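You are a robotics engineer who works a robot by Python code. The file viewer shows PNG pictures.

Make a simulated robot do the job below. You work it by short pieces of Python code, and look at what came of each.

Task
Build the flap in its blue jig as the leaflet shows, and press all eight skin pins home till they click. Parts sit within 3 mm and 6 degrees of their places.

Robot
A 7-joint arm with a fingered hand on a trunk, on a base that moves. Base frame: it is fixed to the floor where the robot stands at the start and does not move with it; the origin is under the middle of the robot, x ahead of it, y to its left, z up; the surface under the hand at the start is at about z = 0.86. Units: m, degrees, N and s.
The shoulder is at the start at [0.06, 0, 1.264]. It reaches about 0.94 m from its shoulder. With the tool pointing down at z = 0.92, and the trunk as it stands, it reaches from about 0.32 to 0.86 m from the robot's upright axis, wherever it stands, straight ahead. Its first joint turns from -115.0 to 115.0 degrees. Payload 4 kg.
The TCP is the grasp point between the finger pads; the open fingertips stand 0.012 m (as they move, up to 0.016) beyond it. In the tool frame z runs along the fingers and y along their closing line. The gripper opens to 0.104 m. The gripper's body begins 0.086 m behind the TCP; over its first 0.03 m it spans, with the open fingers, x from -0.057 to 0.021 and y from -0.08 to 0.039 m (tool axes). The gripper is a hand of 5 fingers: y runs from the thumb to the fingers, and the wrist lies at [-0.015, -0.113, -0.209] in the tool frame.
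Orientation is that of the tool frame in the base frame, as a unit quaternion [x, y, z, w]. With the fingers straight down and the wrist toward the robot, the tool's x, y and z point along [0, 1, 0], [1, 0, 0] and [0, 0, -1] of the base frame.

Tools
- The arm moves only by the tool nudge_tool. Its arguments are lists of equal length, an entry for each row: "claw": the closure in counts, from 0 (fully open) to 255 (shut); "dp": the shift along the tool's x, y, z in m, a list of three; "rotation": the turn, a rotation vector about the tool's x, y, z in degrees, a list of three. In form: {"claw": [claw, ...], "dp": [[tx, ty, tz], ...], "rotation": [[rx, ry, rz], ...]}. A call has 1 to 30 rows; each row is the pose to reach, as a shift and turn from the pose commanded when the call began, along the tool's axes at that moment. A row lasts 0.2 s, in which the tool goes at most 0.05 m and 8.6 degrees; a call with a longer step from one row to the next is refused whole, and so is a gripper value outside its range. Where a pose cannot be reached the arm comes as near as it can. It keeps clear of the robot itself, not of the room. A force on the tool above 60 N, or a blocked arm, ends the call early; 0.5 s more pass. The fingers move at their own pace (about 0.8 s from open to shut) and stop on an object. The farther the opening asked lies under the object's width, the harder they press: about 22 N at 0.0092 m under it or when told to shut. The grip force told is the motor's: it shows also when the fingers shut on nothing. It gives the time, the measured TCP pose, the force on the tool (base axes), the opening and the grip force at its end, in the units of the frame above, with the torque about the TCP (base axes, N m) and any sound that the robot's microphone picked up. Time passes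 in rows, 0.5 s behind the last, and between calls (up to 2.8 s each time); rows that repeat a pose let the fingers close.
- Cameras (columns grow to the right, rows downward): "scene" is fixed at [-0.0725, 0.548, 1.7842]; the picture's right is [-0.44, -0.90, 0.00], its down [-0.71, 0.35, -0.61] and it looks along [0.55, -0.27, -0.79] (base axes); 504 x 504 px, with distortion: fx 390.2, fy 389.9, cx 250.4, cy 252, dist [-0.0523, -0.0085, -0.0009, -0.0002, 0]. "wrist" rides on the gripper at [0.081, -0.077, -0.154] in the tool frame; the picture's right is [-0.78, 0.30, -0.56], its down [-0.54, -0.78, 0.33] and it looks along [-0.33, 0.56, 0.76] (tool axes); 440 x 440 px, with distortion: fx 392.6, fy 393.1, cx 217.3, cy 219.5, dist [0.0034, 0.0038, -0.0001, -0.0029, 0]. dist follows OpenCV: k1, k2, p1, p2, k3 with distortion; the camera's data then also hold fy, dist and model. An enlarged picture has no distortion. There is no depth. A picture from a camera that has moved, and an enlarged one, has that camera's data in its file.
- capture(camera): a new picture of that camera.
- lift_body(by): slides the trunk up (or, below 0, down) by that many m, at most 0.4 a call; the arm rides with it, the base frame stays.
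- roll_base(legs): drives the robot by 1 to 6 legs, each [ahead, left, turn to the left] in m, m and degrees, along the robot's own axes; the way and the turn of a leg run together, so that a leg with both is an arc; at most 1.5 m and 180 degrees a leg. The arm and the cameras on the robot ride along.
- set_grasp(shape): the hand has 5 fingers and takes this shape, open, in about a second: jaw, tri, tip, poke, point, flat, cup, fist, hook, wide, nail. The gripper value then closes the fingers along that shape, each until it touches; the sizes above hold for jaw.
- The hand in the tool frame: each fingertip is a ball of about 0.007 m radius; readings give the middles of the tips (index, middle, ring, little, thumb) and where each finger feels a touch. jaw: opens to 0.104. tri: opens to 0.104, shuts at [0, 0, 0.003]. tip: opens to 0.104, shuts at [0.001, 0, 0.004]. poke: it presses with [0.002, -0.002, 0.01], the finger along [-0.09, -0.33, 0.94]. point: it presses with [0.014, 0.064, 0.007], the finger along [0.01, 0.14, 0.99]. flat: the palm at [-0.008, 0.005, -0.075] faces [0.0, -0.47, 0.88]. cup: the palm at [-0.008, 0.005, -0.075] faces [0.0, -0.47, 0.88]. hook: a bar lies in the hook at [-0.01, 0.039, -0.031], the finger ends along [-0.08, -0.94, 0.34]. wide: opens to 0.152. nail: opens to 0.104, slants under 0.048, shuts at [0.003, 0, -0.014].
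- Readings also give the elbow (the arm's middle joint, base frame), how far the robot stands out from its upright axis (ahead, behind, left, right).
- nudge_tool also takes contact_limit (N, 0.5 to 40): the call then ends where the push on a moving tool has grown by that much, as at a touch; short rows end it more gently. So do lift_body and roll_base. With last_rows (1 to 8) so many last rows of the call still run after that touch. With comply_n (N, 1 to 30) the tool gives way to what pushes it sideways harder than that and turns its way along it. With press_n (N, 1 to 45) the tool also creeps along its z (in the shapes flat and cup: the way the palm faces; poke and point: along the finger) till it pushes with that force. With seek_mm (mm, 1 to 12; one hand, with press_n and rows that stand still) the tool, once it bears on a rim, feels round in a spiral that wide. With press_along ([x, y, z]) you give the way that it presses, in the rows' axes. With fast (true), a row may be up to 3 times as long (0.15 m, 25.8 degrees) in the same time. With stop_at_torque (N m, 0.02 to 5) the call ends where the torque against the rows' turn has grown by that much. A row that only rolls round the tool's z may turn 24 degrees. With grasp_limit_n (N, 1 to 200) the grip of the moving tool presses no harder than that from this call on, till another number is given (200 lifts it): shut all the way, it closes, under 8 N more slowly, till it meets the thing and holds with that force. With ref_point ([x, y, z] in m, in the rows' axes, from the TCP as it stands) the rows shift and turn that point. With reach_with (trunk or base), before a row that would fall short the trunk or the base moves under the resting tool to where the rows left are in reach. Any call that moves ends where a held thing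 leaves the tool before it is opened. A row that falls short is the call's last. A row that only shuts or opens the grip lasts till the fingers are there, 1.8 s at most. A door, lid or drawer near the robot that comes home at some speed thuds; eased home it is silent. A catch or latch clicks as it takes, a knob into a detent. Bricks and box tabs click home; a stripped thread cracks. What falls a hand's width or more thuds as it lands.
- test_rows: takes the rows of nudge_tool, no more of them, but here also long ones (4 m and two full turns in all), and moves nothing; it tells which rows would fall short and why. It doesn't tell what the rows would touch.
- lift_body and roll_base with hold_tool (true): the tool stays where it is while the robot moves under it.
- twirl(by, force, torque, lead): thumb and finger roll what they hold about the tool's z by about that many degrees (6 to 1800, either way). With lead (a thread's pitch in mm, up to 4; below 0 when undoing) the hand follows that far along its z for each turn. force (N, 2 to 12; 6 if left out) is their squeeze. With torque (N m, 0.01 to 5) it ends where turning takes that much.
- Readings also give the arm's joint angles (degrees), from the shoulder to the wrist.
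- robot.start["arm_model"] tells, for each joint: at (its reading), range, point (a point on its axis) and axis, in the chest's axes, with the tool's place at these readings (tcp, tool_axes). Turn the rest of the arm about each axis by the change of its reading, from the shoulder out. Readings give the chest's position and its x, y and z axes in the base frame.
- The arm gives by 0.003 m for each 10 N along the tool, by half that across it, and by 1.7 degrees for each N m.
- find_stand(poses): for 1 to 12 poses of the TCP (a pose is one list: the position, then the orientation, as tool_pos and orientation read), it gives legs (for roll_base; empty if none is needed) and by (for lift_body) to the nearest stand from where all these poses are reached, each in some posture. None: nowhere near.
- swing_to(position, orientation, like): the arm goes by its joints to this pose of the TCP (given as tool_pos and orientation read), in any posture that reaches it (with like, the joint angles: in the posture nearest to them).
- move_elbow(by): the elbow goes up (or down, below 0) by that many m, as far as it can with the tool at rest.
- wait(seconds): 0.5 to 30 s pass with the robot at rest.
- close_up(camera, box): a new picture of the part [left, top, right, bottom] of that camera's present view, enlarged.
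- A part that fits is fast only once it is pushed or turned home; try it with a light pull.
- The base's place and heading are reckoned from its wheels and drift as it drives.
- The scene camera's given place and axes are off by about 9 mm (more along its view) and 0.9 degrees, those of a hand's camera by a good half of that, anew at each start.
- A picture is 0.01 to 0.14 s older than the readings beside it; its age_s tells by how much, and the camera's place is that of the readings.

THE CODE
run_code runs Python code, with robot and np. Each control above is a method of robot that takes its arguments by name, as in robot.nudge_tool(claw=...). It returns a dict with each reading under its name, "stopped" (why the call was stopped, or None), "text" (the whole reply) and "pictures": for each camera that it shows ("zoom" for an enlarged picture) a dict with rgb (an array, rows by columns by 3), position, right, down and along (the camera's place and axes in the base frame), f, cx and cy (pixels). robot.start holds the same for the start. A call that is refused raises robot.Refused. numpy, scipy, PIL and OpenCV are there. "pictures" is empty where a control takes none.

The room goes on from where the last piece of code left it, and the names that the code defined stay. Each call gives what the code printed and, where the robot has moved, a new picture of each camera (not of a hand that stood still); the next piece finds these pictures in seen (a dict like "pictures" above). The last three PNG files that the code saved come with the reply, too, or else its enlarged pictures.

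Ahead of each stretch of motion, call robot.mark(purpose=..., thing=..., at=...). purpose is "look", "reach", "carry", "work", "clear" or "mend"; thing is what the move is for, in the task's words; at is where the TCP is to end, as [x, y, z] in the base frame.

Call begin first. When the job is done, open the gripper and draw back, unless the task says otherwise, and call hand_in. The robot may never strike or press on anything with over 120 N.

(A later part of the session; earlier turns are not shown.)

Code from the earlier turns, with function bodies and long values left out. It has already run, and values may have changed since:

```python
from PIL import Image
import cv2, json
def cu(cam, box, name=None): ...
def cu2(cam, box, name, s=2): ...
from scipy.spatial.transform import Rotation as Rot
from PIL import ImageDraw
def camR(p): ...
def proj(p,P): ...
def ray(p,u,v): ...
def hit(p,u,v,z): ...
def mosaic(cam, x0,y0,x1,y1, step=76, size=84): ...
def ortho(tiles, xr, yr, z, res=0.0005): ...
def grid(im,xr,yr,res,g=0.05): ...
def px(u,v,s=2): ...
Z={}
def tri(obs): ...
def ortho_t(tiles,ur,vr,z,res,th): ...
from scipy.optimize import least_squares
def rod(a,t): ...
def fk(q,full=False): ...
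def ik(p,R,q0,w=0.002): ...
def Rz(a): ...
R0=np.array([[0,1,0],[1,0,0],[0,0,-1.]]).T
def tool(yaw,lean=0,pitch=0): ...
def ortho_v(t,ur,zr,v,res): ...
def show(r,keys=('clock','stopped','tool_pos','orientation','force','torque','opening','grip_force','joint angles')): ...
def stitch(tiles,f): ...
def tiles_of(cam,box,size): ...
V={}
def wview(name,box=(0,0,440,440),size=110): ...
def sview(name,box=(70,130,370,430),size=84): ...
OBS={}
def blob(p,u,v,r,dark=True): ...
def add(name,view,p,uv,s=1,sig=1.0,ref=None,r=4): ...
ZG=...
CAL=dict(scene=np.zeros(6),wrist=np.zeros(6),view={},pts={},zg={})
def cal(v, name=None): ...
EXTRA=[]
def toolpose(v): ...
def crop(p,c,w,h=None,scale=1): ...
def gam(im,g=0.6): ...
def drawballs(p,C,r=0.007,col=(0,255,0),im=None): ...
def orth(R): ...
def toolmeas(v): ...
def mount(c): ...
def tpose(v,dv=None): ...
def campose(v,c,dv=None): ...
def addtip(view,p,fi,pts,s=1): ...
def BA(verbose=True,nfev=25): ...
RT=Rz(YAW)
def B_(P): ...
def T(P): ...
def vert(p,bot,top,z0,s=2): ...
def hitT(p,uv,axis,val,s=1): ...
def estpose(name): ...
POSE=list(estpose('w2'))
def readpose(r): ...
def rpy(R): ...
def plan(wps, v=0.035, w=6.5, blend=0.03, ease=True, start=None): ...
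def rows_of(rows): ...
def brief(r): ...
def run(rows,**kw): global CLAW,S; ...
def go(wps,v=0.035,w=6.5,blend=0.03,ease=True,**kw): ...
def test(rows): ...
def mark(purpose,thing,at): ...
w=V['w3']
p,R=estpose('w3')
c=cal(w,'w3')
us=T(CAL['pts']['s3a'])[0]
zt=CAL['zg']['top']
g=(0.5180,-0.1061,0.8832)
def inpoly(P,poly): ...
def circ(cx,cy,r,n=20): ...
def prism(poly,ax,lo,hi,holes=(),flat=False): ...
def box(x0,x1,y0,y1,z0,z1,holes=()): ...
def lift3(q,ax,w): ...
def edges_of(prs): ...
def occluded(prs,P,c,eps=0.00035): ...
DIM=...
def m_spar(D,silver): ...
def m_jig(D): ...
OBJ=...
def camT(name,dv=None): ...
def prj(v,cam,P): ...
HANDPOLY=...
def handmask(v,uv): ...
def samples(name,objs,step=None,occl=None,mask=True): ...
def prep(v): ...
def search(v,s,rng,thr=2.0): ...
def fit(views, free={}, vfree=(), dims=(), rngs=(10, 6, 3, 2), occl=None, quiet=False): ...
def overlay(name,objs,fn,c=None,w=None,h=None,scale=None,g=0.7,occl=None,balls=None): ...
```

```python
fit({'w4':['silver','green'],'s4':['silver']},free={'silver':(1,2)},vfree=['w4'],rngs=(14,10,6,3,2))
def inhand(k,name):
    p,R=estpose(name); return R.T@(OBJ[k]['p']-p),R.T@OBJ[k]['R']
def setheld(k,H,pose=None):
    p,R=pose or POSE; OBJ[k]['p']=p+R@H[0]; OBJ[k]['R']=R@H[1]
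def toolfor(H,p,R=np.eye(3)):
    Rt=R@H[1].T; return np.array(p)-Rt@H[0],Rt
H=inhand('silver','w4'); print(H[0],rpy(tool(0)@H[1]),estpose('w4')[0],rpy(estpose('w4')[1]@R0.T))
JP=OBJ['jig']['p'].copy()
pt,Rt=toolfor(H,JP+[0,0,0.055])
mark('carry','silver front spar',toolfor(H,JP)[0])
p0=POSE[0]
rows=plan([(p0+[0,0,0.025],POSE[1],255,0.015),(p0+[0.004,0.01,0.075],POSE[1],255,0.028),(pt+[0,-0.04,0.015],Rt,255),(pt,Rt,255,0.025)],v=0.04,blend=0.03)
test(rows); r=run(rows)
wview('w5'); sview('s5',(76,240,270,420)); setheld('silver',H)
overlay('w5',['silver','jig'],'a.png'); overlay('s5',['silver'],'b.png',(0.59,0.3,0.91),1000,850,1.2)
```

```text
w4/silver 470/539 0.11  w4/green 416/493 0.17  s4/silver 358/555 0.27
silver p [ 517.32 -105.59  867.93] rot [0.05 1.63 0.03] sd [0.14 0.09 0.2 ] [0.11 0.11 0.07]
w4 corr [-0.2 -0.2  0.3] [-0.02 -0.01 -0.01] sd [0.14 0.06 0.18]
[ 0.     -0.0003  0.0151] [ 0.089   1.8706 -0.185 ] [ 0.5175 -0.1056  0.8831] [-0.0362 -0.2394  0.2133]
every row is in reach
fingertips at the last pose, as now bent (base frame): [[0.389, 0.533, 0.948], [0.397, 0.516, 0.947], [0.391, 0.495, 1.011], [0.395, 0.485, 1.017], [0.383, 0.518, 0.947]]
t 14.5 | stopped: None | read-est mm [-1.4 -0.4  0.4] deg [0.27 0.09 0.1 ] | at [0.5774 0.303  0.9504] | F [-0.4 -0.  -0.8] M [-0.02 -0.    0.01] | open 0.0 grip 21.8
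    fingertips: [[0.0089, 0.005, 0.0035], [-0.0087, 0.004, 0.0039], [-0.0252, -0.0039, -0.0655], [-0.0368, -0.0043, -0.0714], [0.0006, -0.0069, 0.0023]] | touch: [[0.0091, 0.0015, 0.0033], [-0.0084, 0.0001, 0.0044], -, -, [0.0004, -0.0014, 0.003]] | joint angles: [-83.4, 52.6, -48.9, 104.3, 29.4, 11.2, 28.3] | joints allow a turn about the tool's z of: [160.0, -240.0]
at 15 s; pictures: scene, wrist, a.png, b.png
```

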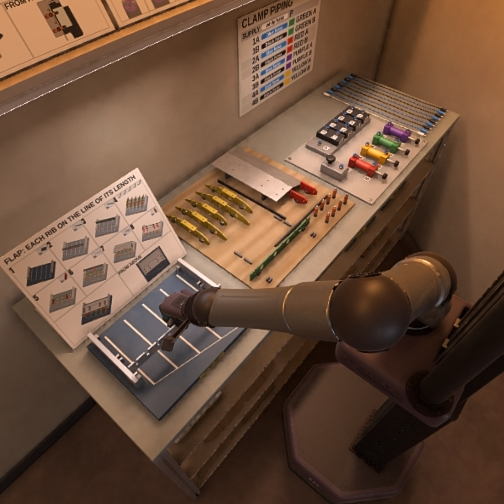

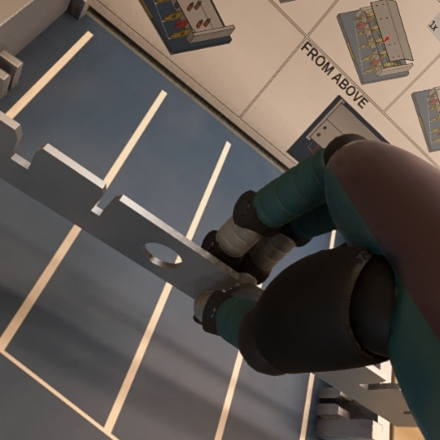

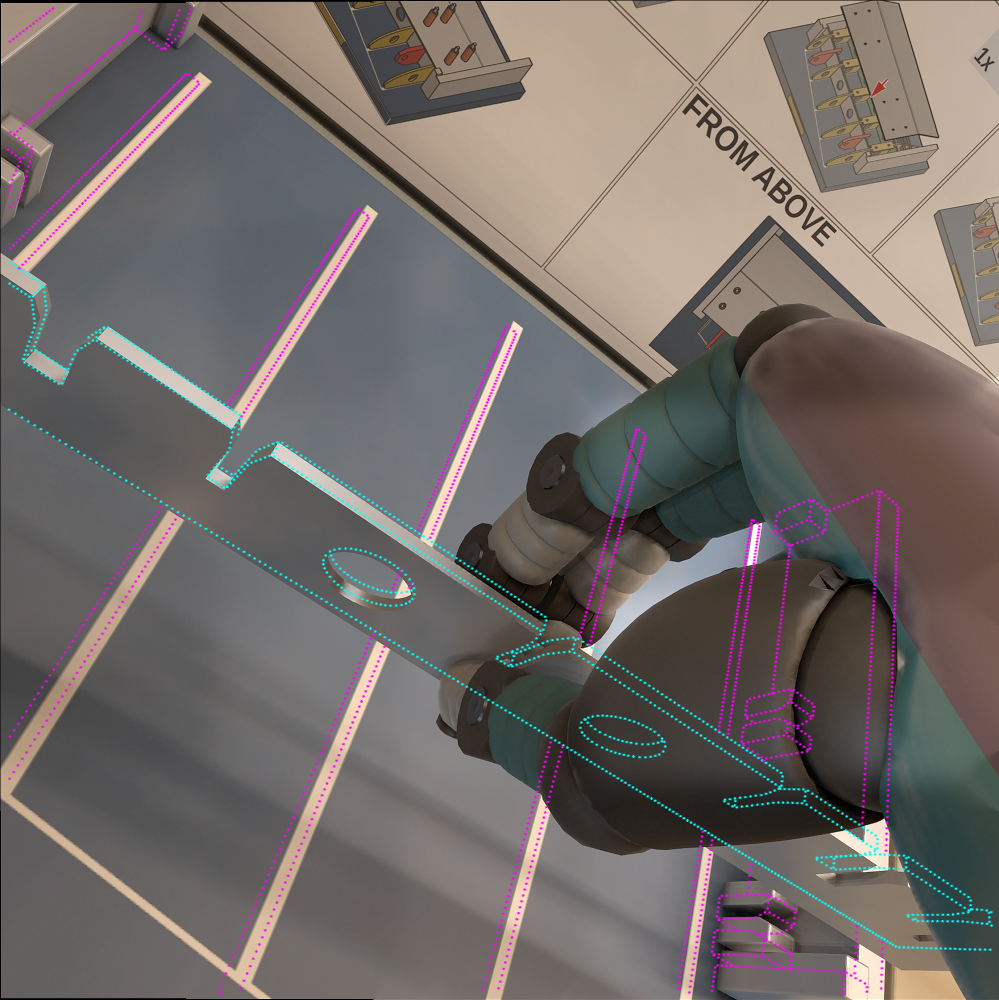

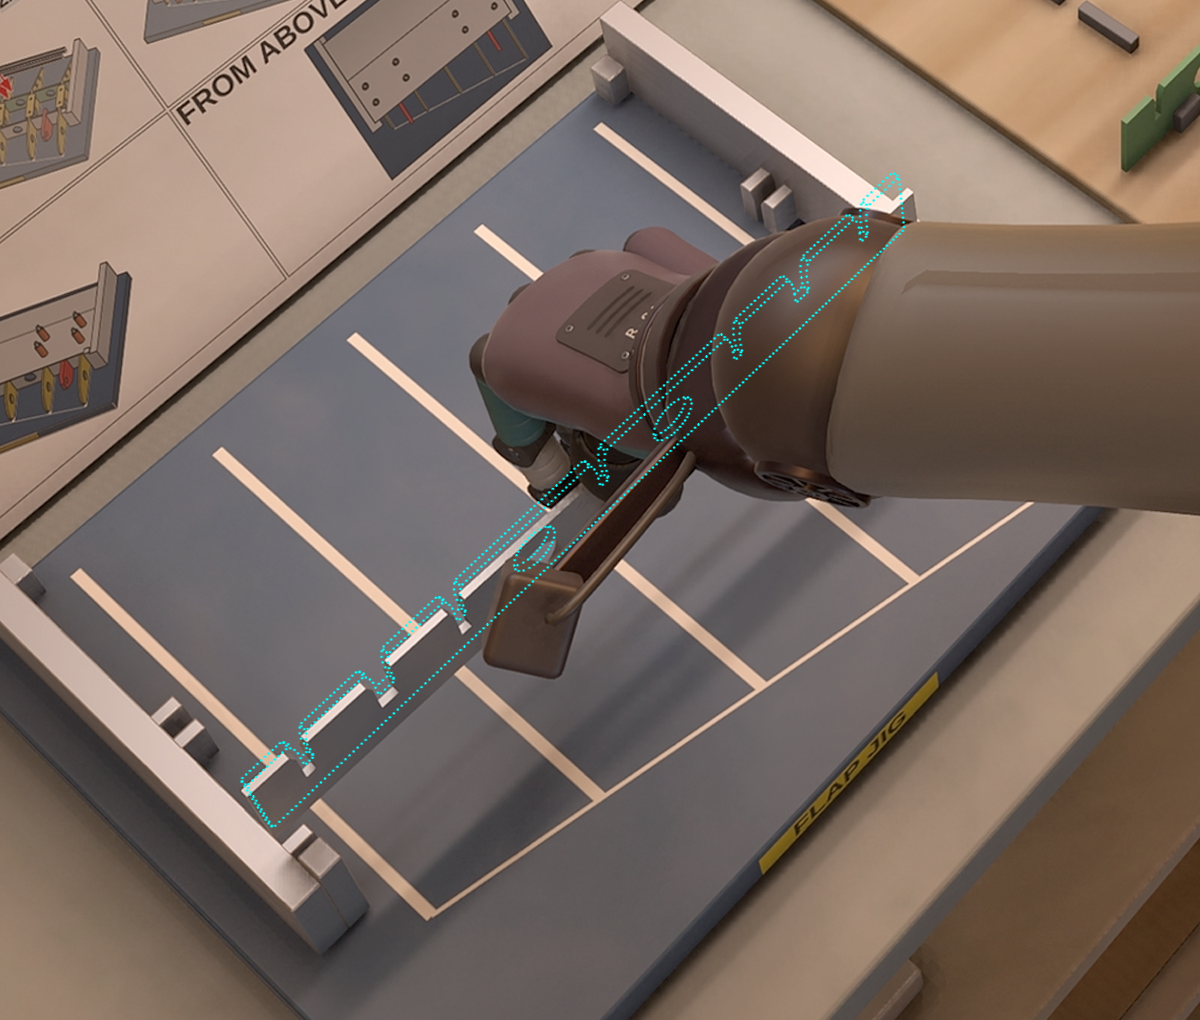

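```python
def last2view(q): L=Z['last']; return (np.array(q,float)-L['off'])/L['scale']
def pnp(name,P,uv,sp=0.005,sr=1.0):
    v=V[name]; P=np.array(P); uv=np.array(uv,float)
    def f(x): return np.r_[(prj(v,camT(name,x),P)[0]-uv).ravel()/2,x[:3]/np.radians(sr),x[3:]/sp]
    s=least_squares(f,np.zeros(6),x_scale=0.001); CAL['view'][name]=s.x; return s.fun[:-6].round(1)
import inspect
VS=[0.15,0.0009]
src=open('/dev/null').read()
def fit(views,free={},vfree=(),dims=(),rngs=(10,6,3,2),occl=None,quiet=False,vs=(0.3,0.002)):
    fo=list(free); fv=list(vfree); base={k:(OBJ[k]['p'].copy(),OBJ[k]['R'].copy()) for k in fo}; D0=dict(DIM)
    x=np.r_[np.zeros(6*len(fo)),np.concatenate([CAL['view'].get(w,np.zeros(6)) for w in fv]+[np.zeros(0)]),np.zeros(len(dims))]; o1=6*len(fo); o2=o1+6*len(fv)
    sig=np.concatenate([np.r_[np.radians(np.ones(3)*free[k][1]),np.ones(3)*np.array(free[k][0])/1000] for k in fo]+[np.r_[np.radians([vs[0]]*3),[vs[1]]*3] for w in fv]+[np.full(len(dims),0.002)])
    def apply(x):
        for i,k in enumerate(fo): OBJ[k]['p']=base[k][0]+x[6*i+3:6*i+6]; OBJ[k]['R']=Rot.from_rotvec(x[6*i:6*i+3]).as_matrix()@base[k][1]
        for i,w in enumerate(fv): CAL['view'][w]=x[o1+6*i:o1+6*i+6].copy()
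        for i,d in enumerate(dims): DIM[d]=D0[d]+x[o2+i]*1000
    allo={k for l in views.values() for k in l}
    for rng in rngs:
        apply(x); M=[]
        for w,objs in views.items():
            v=V[w]; rr=rng if v['cam']=='wrist' else max(1.5,rng*0.45)
            for k,s in samples(w,objs,occl=occl).items():
                off,wt=search(v,s,rr,thr=1.2); g=wt>0
                if g.sum(): M.append((w,k,s['ei'][g],s['t'][g][:,None],s['n'][g],s['uv'][g]+off[g,None]*s['n'][g],wt[g]*(1 if v['cam']=='wrist' else 1.3),len(g)))
        E0={k:edges_of(OBJ[k]['fn'](DIM)) for k in allo}; sc=max(0.7,rng/4)
        def res(x):
            apply(x); E={k:edges_of(OBJ[k]['fn'](DIM)) for k in allo} if dims else E0; cams={w:camT(w) for w in views}; r=[]
            for w,k,ei,t,n,tg,wt,_ in M:
                P=(E[k][ei,0]*(1-t)+E[k][ei,1]*t)@OBJ[k]['R'].T+OBJ[k]['p']; r.append(((prj(V[w],cams[w],P)[0]-tg)*n).sum(1))
            return r
        W_=np.concatenate([m[6] for m in M])
        for it in range(4):
            r0=np.concatenate(res(x)); J=np.array([(np.concatenate(res(x+1e-5*e))-r0)/1e-5 for e in np.eye(len(x))]).T if it in(0,2) else J
            ww=W_**2/(1+(r0/sc)**2)/9.; H=J.T@(J*ww[:,None])+np.diag(1/sig**2); x=x-np.linalg.solve(H,J.T@(ww*r0)+x/sig**2)
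    r=res(x); sd=np.sqrt(np.diag(np.linalg.inv(H)))
    if not quiet:
        print('  '.join('%s/%s %d/%d %.2f'%(m[0],m[1],(abs(e)<1.5).sum(),m[7],np.median(abs(e))) for m,e in zip(M,r)))
        for i,k in enumerate(fo): print(k,'p',(OBJ[k]['p']*1000).round(2),'rot',rpy(OBJ[k]['R']).round(2),'sd',(sd[6*i+3:6*i+6]*1000).round(2),np.degrees(sd[6*i:6*i+3]).round(2))
        for i,w in enumerate(fv): print(w,'corr',(T(x[o1+6*i+3:o1+6*i+6])*1000).round(1),np.degrees(T(x[o1+6*i:o1+6*i+3])).round(2),'sd',(sd[o1+6*i+3:o1+6*i+6]*1000).round(2))
        if dims: print({d:(round(float(DIM[d]),2),round(float(sd[o2+i]*1000),2)) for i,d in enumerate(dims)})
def JW(q): return OBJ['jig']['p']+OBJ['jig']['R']@(np.array(q,float)/1000)
k=1.758
print(pnp('w5',[JW((155,130,0)),JW((155,65,0)),JW((155,0,0)),JW((-39,130,0)),JW((-53,65,0))],np.array([(205,76),(372,208),(518,325),(3,796),(241,981)])*k))
fit({'w5':['jig']},vfree=['w5'],occl=['silver'],vs=(1,0.005))
fit({'w5':['jig'],'s0':['jig']},free={'jig':(2,0.3)},vfree=['w5'],occl=['silver'],vs=(1,0.005),dims=['jw','jH','gap','bw','bo','bc','bH','bv','pv','pH','pu','ru','l1','lw'],rngs=(5,3,2))
def pseudo(names,pts,views,sig=0.6):
    for n,P in zip(names,pts):
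        for w in views:
            c=camT(w); q=(P-c[0])@c[1]; OBS.setdefault(n,{})[w]=(q[0]/q[2],q[1]/q[2],sig/V[w]['f'])
JPTS={'j%d'%i:q for i,q in enumerate([(155,130,0),(155,65,0),(155,0,0),(-39,130,0),(-50,65,0),(-30,0,0),(0,-130,0),(110,-130,0),(-30,-65,0)])}
pseudo(list(JPTS),[JW(q) for q in JPTS.values()],['s0','w5']); ZG['jig']=list(JPTS)
def scale_c(x,X,zg): return np.array([(np.linalg.norm(X['j3']-X['j6'])-np.hypot(.26,.039))/0.00015,(np.linalg.norm(X['sk1f']-X['sk5f'])-0.26)/0.00015,(np.linalg.norm(X['rib1f']-X['rib5f'])-0.192)/0.0003])
EXTRA[:]=[scale_c]
BA()
for k in ['j0','j3','j6','rib1f','rib5f','sk1f','sk5f','p1','gR','sR','s3a']: print(k,T(CAL['pts'][k]))
```

```text
[ 10.3  -3.9   9.8  12.  -10.9   6.3 -25.7  18.3  23.7 -31.3]
w5/jig 25/1183 8.92
w5 corr [-26.   52.   41.4] [-0.24  2.12 -6.21] sd [1.49 2.02 1.7 ]
w5/jig 56/1127 1.47  s0/jig 2007/2060 0.18
jig p [577.75 302.92 880.01] rot [ 0.02  0.23 -0.  ] sd [0.21 0.09 0.38] [0.07 0.1  0.03]
w5 corr [-32.9  34.2  37. ] [ 2.58  0.3  -3.74] sd [1.21 1.87 1.52]
{'jw': (151.04, 0.08), 'jH': (41.62, 0.25), 'gap': (69.84, 0.23), 'bw': (1.81, 0.35), 'bo': (8.68, 0.17), 'bc': (3.82, 0.18), 'bH': (19.62, 0.39), 'bv': (139.22, 0.17), 'pv': (141.4, 0.16), 'pH': (45.63, 0.53), 'pu': (-11.22, 0.32), 'ru': (156.7, 0.37), 'l1': (154.98, 0.42), 'lw': (2.27, 0.03)}
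tips mm [-0.6  0.3  0.6  0.5 -0.9 -1.  -0.9 -0.5  0.5  1.2  1.6 -0.1  0.5  0.4 -0.8 -0.7 -0.3  0.6  0.9  0.7 -0.4  0.2  0.3  0.3  1.1  1.7  1.5]
s0 rms 0.97 [('j3', array([ 5.3, -2.8])), ('j6', array([-3.3,  2.7])), ('j8', array([-2. ,  1.7]))]
w1 rms 0.63 []
w2 rms 0.44 []
w3 rms 0.45 []
w0 rms 0.54 []
w5 rms 0.57 []
scene [ 0.778  -0.5616 -1.1493] [  5.6938   2.2781 -24.343 ]
wrist [-0.414  -0.1142  0.021 ] [0.0166 0.2786 8.4329] sd [0.1499 0.1278 0.1782] [0.4737 0.6012 1.7179]
w0 [-0.12 -0.04  0.36] [ 3.6  4.5 -0.5]
w1 [-0.12 -0.03  0.01] [ 0.8 -0.3 -1.6]
w2 [-0.04 -0.09  0.07] [ 0.2 -0.5 -0.9]
w3 [ 0.01 -0.06 -0.07] [ 0.6 -1.3  1. ]
w5 [ 2.45  0.38 -3.3 ] [-31.3  10.9  15.4]
{'top': 0.9054, 'skin': 0.9111, 'pin': 0.9157, 'board': 0.8695, 'jig': 0.8593} [0.0016 0.0016 0.0017 0.0018 0.0033]
j0 [0.7461 0.4212 0.8593]
j3 [0.55   0.4214 0.8593]
j6 [0.5889 0.161  0.8596]
rib1f [0.8103 0.0205 0.9054]
rib5f [ 0.81   -0.17    0.9053]
sk1f [ 0.9567 -0.2651  0.9106]
sk5f [ 0.6969 -0.2619  0.9114]
p1 [ 0.5612 -0.2975  0.9157]
gR [ 0.5569 -0.255   0.9054]
sR [ 0.5154 -0.2546  0.9054]
s3a [ 0.5164 -0.1022  0.9054]
at 15 s; pictures: none, as the robot has not moved
```

```python
for k in JPTS: OBS.pop(k); CAL['pts'].pop(k)
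ZG.pop('jig'); CAL['view'].pop('w5'); EXTRA[:]=[]
BA(False,40); print(np.degrees(CAL['scene'][:3]),CAL['scene'][3:]*1000)
fit({'s0':['jig']},free={'jig':(2,0.3)})
print(pnp('w5',[JW((155,130,0)),JW((155,65,0)),JW((155,0,0)),JW((-53,65,0)),JW((-67,0,0))],np.array([(205,76),(372,208),(518,325),(3,796),(241,981)])*1.758))
fit({'w5':['jig']},vfree=['w5'],occl=['silver'],vs=(1,0.005))
fit({'w5':['jig'],'s0':['jig']},free={'jig':(2,0.3)},vfree=['w5'],occl=['silver'],vs=(1,0.005),dims=['jw','jH','gap','bw','bo','bc','bH','bv','pv','pH','pu','ru','l1','lw'],rngs=(5,3,2))
pseudo(list(JPTS),[JW(q) for q in JPTS.values()],['s0','w5']); ZG['jig']=list(JPTS)
EXTRA[:]=[scale_c]
BA()
for k in ['j0','j3','j6','rib1f','rib5f','sk1f','sk5f','p1','gR','sR','s3a']: print(k,T(CAL['pts'][k]))
```

```text
[ 0.2908 -0.6857 -1.4791] [  6.5774  -5.2429 -39.2057]
s0/jig 2132/2186 0.19
jig p [577.6  302.99 880.28] rot [ 0.05  0.24 -0.  ] sd [0.16 0.07 0.28] [0.06 0.08 0.03]
[-0.6 -0.5  0.5  1.1  0.4  0.1 -0.7 -0.   0.6 -0.4]
w5/jig 824/949 0.42
w5 corr [-4.8  1.9  0.5] [-0.02 -0.17  0.05] sd [0.11 0.07 0.1 ]
w5/jig 854/956 0.36  s0/jig 2015/2061 0.19
jig p [577.45 303.01 880.39] rot [ 0.06  0.25 -0.  ] sd [0.19 0.08 0.33] [0.06 0.09 0.03]
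w5 corr [-4.9  1.9  0.6] [ 0.02 -0.13  0.03] sd [0.21 0.14 0.34]
{'jw': (151.01, 0.06), 'jH': (41.64, 0.16), 'gap': (69.98, 0.18), 'bw': (1.6, 0.14), 'bo': (8.77, 0.11), 'bc': (3.94, 0.12), 'bH': (19.62, 0.21), 'bv': (139.18, 0.1), 'pv': (141.41, 0.11), 'pH': (45.34, 0.19), 'pu': (-10.79, 0.14), 'ru': (156.75, 0.28), 'l1': (155.19, 0.37), 'lw': (2.27, 0.02)}
tips mm [-0.5  0.1  0.2  0.1 -0.5 -0.4 -0.9 -0.9  0.2  0.5  0.6 -0.1  0.2 -0.1 -1.  -1.2 -0.   0.9  1.1  0.8 -0.3  0.3  0.5  0.4  1.1  1.4  1. ]
s0 rms 0.46 [('j6', array([ 1.6, -2.2]))]
w1 rms 0.33 []
w2 rms 0.38 []
w3 rms 0.4 []
w0 rms 0.29 []
w5 rms 0.26 []
scene [ 0.3034 -0.6592 -1.4862] [  6.041   -4.9263 -39.7643]
wrist [-0.2146 -0.458  -0.3605] [0.9377 0.7419 5.7174] sd [0.1284 0.1131 0.1505] [0.4175 0.5289 1.6026]
w0 [-0.09  0.01  0.37] [ 4.9  1.2 -0.6]
w1 [-0.02  0.07 -0.06] [ 2.   0.3 -1.7]
w2 [0.02 0.03 0.01] [ 0.9  0.4 -1.9]
w3 [ 0.06 -0.04 -0.09] [ 0.5 -1.2 -1. ]
w5 [ 0.06 -0.12  0.03] [-11.2  -0.4  13.3]
{'top': 0.9026, 'skin': 0.9081, 'pin': 0.9127, 'board': 0.8662, 'jig': 0.8986} [0.0015 0.0015 0.0016 0.0017 0.0157]
j0 [0.7208 0.4353 0.8987]
j3 [0.531  0.4356 0.8986]
j6 [0.5695 0.1793 0.8981]
rib1f [0.8129 0.0246 0.9026]
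rib5f [ 0.813  -0.1677  0.9027]
sk1f [ 0.9602 -0.2617  0.908 ]
sk5f [ 0.7002 -0.2622  0.9082]
p1 [ 0.5628 -0.2994  0.9127]
gR [ 0.558  -0.2564  0.9026]
sR [ 0.5161 -0.2565  0.9026]
s3a [ 0.5161 -0.1023  0.9026]
at 15 s; pictures: none, as the robot has not moved
```

```python
for k in JPTS: OBS.pop(k); CAL['pts'].pop(k)
ZG.pop('jig'); EXTRA[:]=[]; BA(False,40)
fit({'s0':['jig']},free={'jig':(2,0.3)},quiet=True)
CAL['view']['w5']=np.r_[np.zeros(3),B_([-0.0049,0.0019,0.0006])]
setheld('silver',H,estpose('w5'))
fit({'w5':['jig']},vfree=['w5'],occl=['silver'],vs=(1,0.005))
setheld('silver',H,estpose('w5'))
overlay('s5',['silver'],None,(0.59,0.3,0.91),1000,850,1.2)
V['s5']['mask']=[[last2view(q) for q in [(470,330),(560,245),(900,205),(1200,205),(1200,520),(700,500),(580,600),(570,685),(480,665),(500,565),(570,560),(630,480),(570,470),(540,505)]]]
fit({'w5':['silver','jig'],'s5':['silver']},free={'silver':(2,1.5)},vfree=['w5'],vs=(1,0.005),rngs=(12,8,5,3,2))
H=inhand('silver','w5'); print('in hand',H[0],rpy(tool(0)@H[1]))
print('rel jig',(OBJ['silver']['p']-OBJ['jig']['p'])*1000, OBJ['jig']['p'],rpy(OBJ['jig']['R']))
overlay('w5',['silver','jig'],'a.png',(1500,1560),520,400,2); overlay('s5',['silver','jig'],'b.png',(0.58,0.41,0.91),380,330,2.6)
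```

```text
w5/jig 893/968 0.36
w5 corr [-4.9  1.9  0.7] [ 0.02 -0.13  0.03] sd [0.09 0.06 0.09]
w5/silver 477/552 0.12  w5/jig 893/949 0.40  s5/silver 358/399 0.18
silver p [571.04 304.77 935.42] rot [-0.43  1.17 -1.35] sd [0.09 0.07 0.18] [0.12 0.09 0.06]
w5 corr [-4.7  2.   0.8] [ 0.02 -0.05  0.01] sd [0.05 0.05 0.06]
in hand [-0.0005 -0.0006  0.0156] [-0.5271  3.0181 -1.5842]
rel jig [-6.4045  1.7577 55.0169] [0.5774 0.303  0.8804] [ 0.056   0.2482 -0.0033]
at 15 s; pictures: a.png, b.png
```

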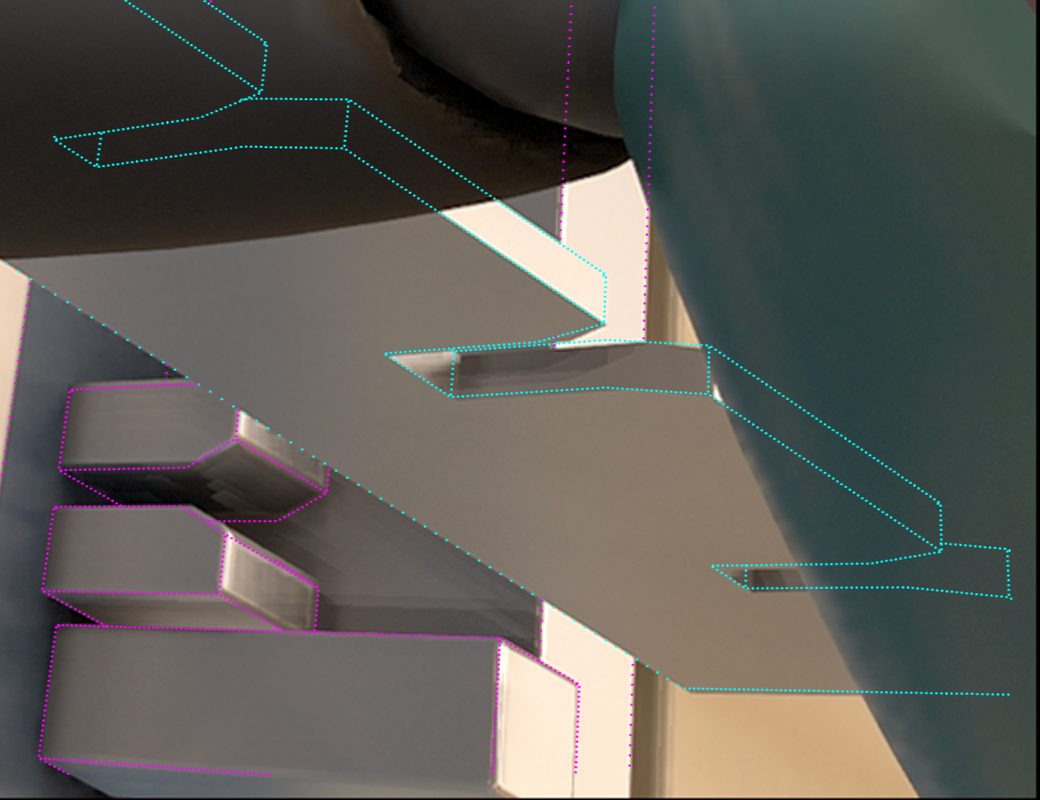

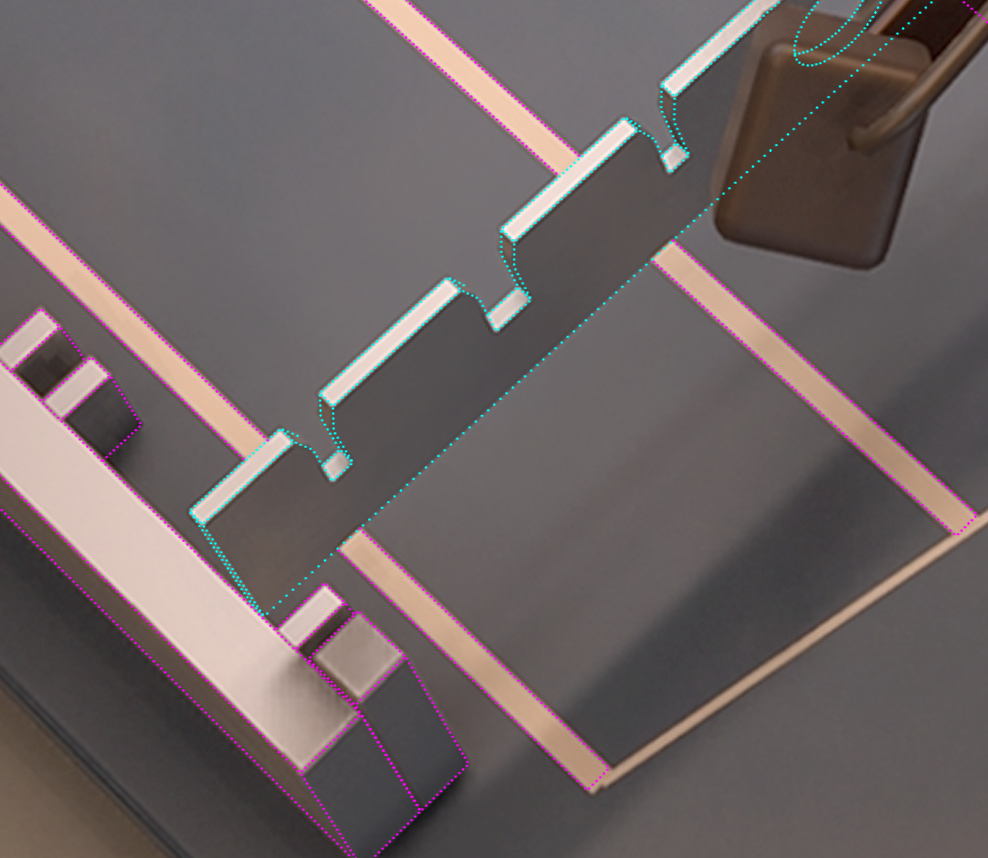

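```python
def place_to(k,H,q,R=None,claw=255,**kw):
    pt,Rt=toolfor(H,JW(q),OBJ['jig']['R'] if R is None else OBJ['jig']['R']@R); return go([(pt,Rt,claw)],**kw)
def reljig(k): J=OBJ['jig']; print(k,'rel jig',(J['R'].T@(OBJ[k]['p']-J['p'])*1000).round(2),rpy(J['R'].T@OBJ[k]['R']).round(2))
def seed(name):
    # start the view's pose at the commanded estimate
    p,R=tpose(V[name]); CAL['view'][name]=np.r_[Rot.from_matrix(RT@POSE[1]@R.T).as_rotvec(),B_(POSE[0])-p]
POSE[:]=estpose('w5')
r=place_to('silver',H,(0,0,44.5),v=0.006)
wview('w6'); sview('s6',(76,290,200,410)); seed('w6'); setheld('silver',H)
V['s6']['mask']=[[ (np.array(q)-[V['s5']['cx'],V['s5']['cy']]+[V['s6']['cx'],V['s6']['cy']]+[0,8]) for q in V['s5']['mask'][0]]]
fit({'w6':['silver','jig'],'s6':['silver']},free={'silver':(1,1)},vfree=['w6'],vs=(1,0.005),rngs=(10,6,3,2)); reljig('silver')
H=inhand('silver','w6'); print('in hand',H[0],rpy(tool(0)@H[1])); print((estpose('w6')[0]-POSE[0])*1000,rpy(estpose('w6')[1]@POSE[1].T))
```

```text
t 15.7 | stopped: None | read-est mm [ 5.4 -1.1 -0.1] deg [-0.18 -0.23  0.04] | at [0.5775 0.3033 0.9405] | F [ 0.9 -0.4 -0.5] M [0.   0.01 0.  ] | open 0.0 grip 22.3
    fingertips: [[0.0089, 0.005, 0.0035], [-0.0087, 0.004, 0.0039], [-0.0252, -0.0039, -0.0655], [-0.0368, -0.0043, -0.0714], [0.0006, -0.0069, 0.0023]] | touch: [[0.0094, 0.001, 0.0028], [-0.0091, -0.0001, 0.004], -, -, [0.0002, -0.002, 0.0035]] | joint angles: [-80.8, 52.9, -46.0, 104.7, 29.3, 7.0, 26.8] | joints allow a turn about the tool's z of: [160.0, -240.0]
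w6/silver 505/553 0.09  w6/jig 857/908 0.40  s6/silver 337/365 0.15
silver p [577.81 302.11 925.4 ] rot [-0.28  0.08 -0.12] sd [0.08 0.07 0.15] [0.09 0.09 0.04]
w6 corr [-4.7  0.4  0.7] [ 0.03  0.13 -0.05] sd [0.05 0.05 0.06]
silver rel jig [ 0.17 -0.86 45.  ] [-0.33 -0.17 -0.11]
in hand [-0.0006 -0.0007  0.0154] [-0.6651  3.0007 -1.6693]
[ 0.2108 -0.7464  0.3481] [-0.198  -0.1492 -0.0237]
at 16 s; pictures: scene, wrist, 224_zoom.png, 225_zoom.png, 226_zoom.png
```

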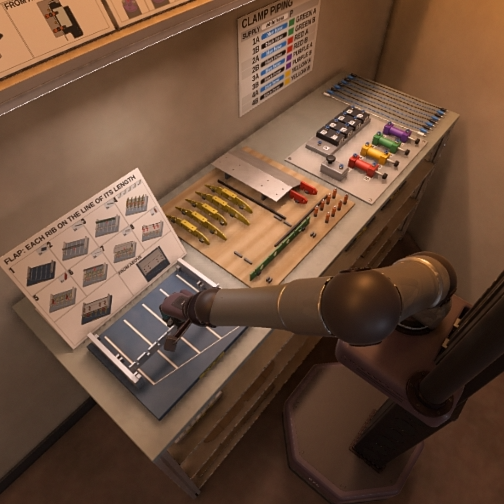

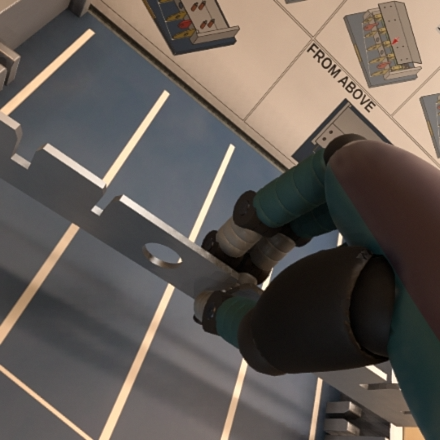

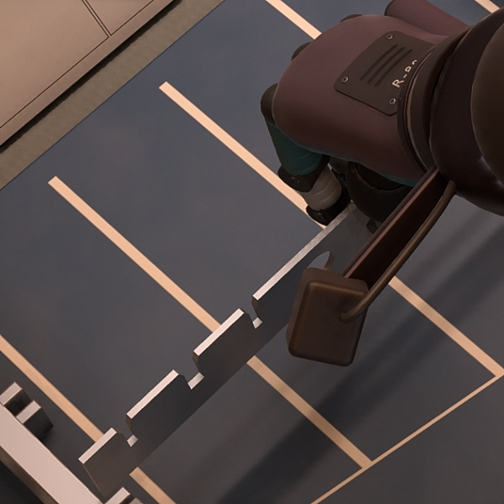

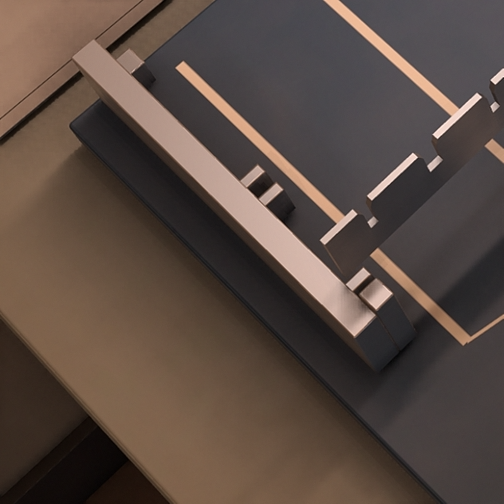

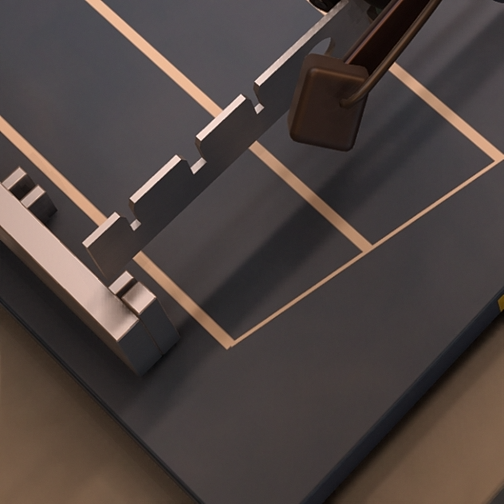

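```python
OFF=np.zeros(3)
def sync(name):
    global OFF
    POSE[:]=estpose(name); OFF=POSE[0]-T(tpose(V[name])[0])
def readpose(r): return T(r['tool_pos'])+OFF, RT.T@Rot.from_quat(r['orientation']).as_matrix()
def jrow(H,q,claw=255,R=None): return toolfor(H,JW(q),OBJ['jig']['R'] if R is None else OBJ['jig']['R']@R)+(claw,)
sync('w6')
rows=[jrow(H,(0,0,z)) for z in [44,42.5,39,34,29,24,19,14,9,4,1,-1.5]]
r=run(rows,contact_limit=6)
wview('w7'); sview('s7',(76,290,200,410)); seed('w7'); setheld('silver',H)
V['s7']['mask']=[[ (np.array(q)-[V['s5']['cx'],V['s5']['cy']]+[V['s7']['cx'],V['s7']['cy']]+[0,35]) for q in V['s5']['mask'][0]]]
fit({'w7':['silver','jig'],'s7':['silver']},free={'silver':(1,1)},vfree=['w7'],vs=(1,0.005),rngs=(14,10,6,3,2),occl=['jig']); reljig('silver')
overlay('w7',['silver','jig'],'a.png',scale=0.45)
```

```text
t 18.6 | stopped: None | read-est mm [0.1 0.9 1.5] deg [0.1  0.16 0.06] | at [0.5774 0.3034 0.8943] | F [ 2.3 -0.3  1. ] M [ 0.02 -0.04  0.02] | open 0.0 grip 22.1
    fingertips: [[0.0089, 0.005, 0.0035], [-0.0087, 0.004, 0.0039], [-0.0252, -0.0039, -0.0655], [-0.0368, -0.0043, -0.0714], [0.0006, -0.0069, 0.0023]] | touch: [[0.0094, 0.0008, 0.0023], [-0.009, 0.0004, 0.0038], -, -, [0.0005, -0.0017, 0.003]] | joint angles: [-77.3, 57.7, -40.7, 103.5, 30.7, 2.0, 27.6] | joints allow a turn about the tool's z of: [160.0, -240.0]
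w7/silver 489/539 0.08  w7/jig 556/695 0.39  s7/silver 244/257 0.14
silver p [577.47 303.53 879.99] rot [ 0.11 -0.01 -0.01] sd [0.1  0.06 0.15] [0.1  0.09 0.05]
w7 corr [-4.9  0.1  1. ] [ 0.09  0.03 -0.13] sd [0.07 0.04 0.07]
silver rel jig [ 0.02  0.52 -0.42] [ 0.05 -0.26 -0.01]
at 19 s; pictures: scene, wrist, a.png
```

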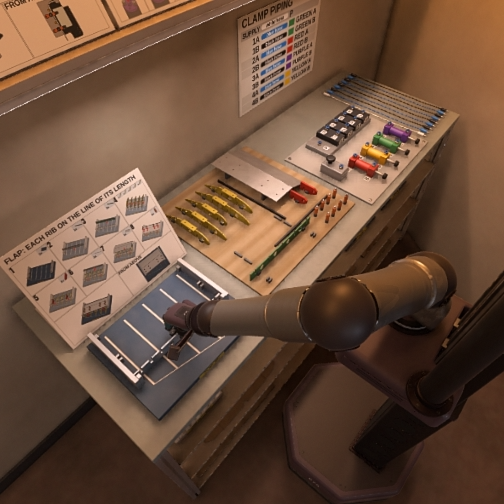

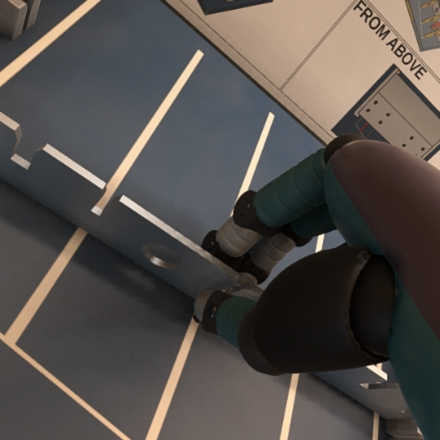

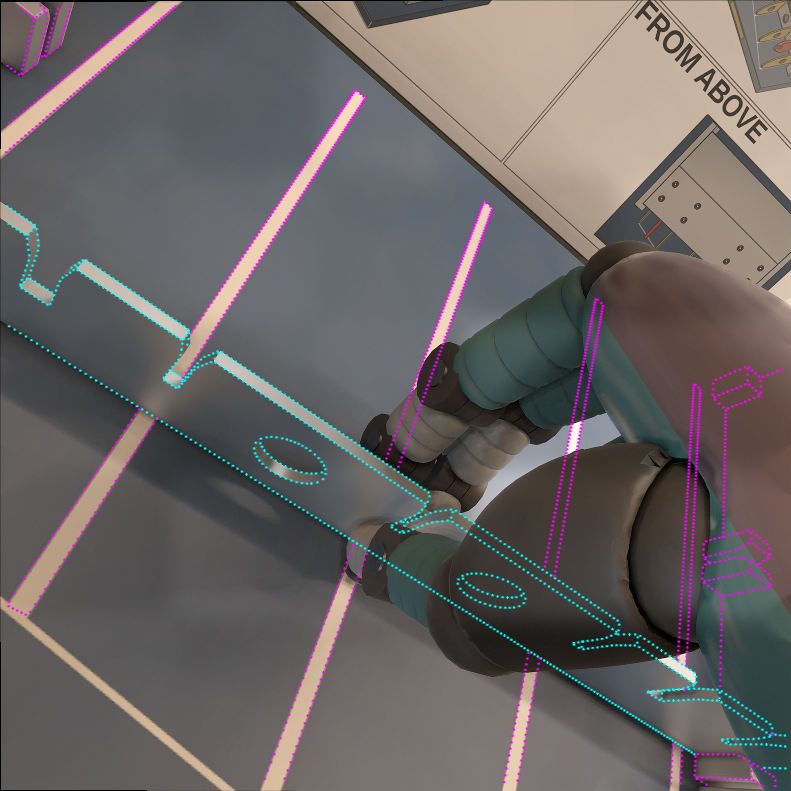

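```python
sync('w7'); OFFJ=np.array([-0.0048,0.0008,0.0008]); OFFB=np.array([-0.0005,-0.0004,0.0003]); OFF=OFFJ.copy()
def rebase(off):
    global OFF
    POSE[0]=POSE[0]+off-OFF; OFF=np.array(off,float)
def hv(name,uv,axis,val):
    v=V[name]; c=camT(name); d=c[1]@np.array([(uv[0]-v['cx'])/v['f'],(uv[1]-v['cy'])/v['f'],1]); return c[0]+d*(val-c[0][axis])/d[axis]
zb=0.8666
print('str1',[hv('w2',q,2,zb+0.006) for q in [(554,1262),(541,1283)]],[hv('w2',q,2,zb) for q in [(526,1294)]])
print('str2',[hv('w1',q,2,zb+0.006) for q in [(1075,576),(1084,584),(841,1352),(858,1355)]],[hv('w1',q,2,zb) for q in [(826,1354),(846,1362)]])
rb=cal(Z['s_rib']); vr=-0.0237+0.0015
# rib profile from the scene view (rack rib 2)
def sideview(name,v,ur,zr,res):
    us=np.arange(ur[1],ur[0],-res); zs=np.arange(zr[1],zr[0],-res); Zz,U=np.meshgrid(zs,us,indexing='ij')
    uv=prj(V[name],camT(name),np.c_[U.ravel(),np.full(U.size,v),Zz.ravel()])[0].astype(np.float32)
    im=Image.fromarray(gam(cv2.remap(V[name]['rgb'],uv[:,0].reshape(U.shape),uv[:,1].reshape(U.shape),cv2.INTER_CUBIC),0.6)); d=ImageDraw.Draw(im)
    return im,d
ims=[]
for name,v in [('s0',-0.1199+0.0015),('w3',-0.168+0.0015),('w2',-0.1199+0.0015)]:
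    u0=0.7952; im,d=sideview(name,v,(u0-0.1,u0+0.16),(zb-0.005,zb+0.042),0.0002)
    for u in range(-100,161,10):
        c=(160-u)*5; d.line([(c,222),(c,235)],fill=(0,255,255)); d.text((c-10,210),'%d'%u,fill=(0,255,255))
    for h in range(0,41,10): d.line([(0,(42-h)*5),(25,(42-h)*5)],fill=(0,255,255))
    ims.append(np.array(im))
Image.fromarray(np.vstack(ims)).save('a.png')
ims=[]
for v in [-0.3113+0.003]:
    im,d=sideview('s0',v,(0.60,0.70),(zb-0.005,zb+0.042),0.000125)
    for u in range(600,701,10): c=(700-u)*8; d.line([(c,362),(c,376)],fill=(0,255,255)); d.text((c-10,350),'%d'%u,fill=(0,255,255))
    for h in range(0,41,10): d.line([(0,(42-h)*8),(25,(42-h)*8)],fill=(0,255,255))
    im.save('b.png')
sp=cal(Z['s_pin']); print('hinge',[hitT(sp,q,2,zb,2) for q in [(172,395),(208,414),(296,288),(332,306)]])
```

```text
str1 [array([ 0.5864, -0.106 ,  0.8726]), array([ 0.5819, -0.1053,  0.8726])] [array([ 0.5806, -0.1055,  0.8666])]
str2 [array([ 0.9308, -0.2123,  0.8726]), array([ 0.9305, -0.217 ,  0.8726]), array([ 0.629 , -0.2191,  0.8726]), array([ 0.6305, -0.2244,  0.8726])] [array([ 0.6286, -0.2182,  0.8666]), array([ 0.6293, -0.2249,  0.8666])]
hinge [array([ 0.6806, -0.3134,  0.8666]), array([ 0.6678, -0.3138,  0.8666]), array([ 0.6795, -0.3744,  0.8666]), array([ 0.6668, -0.375 ,  0.8666])]
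at 19 s; pictures: a.png, b.png
```

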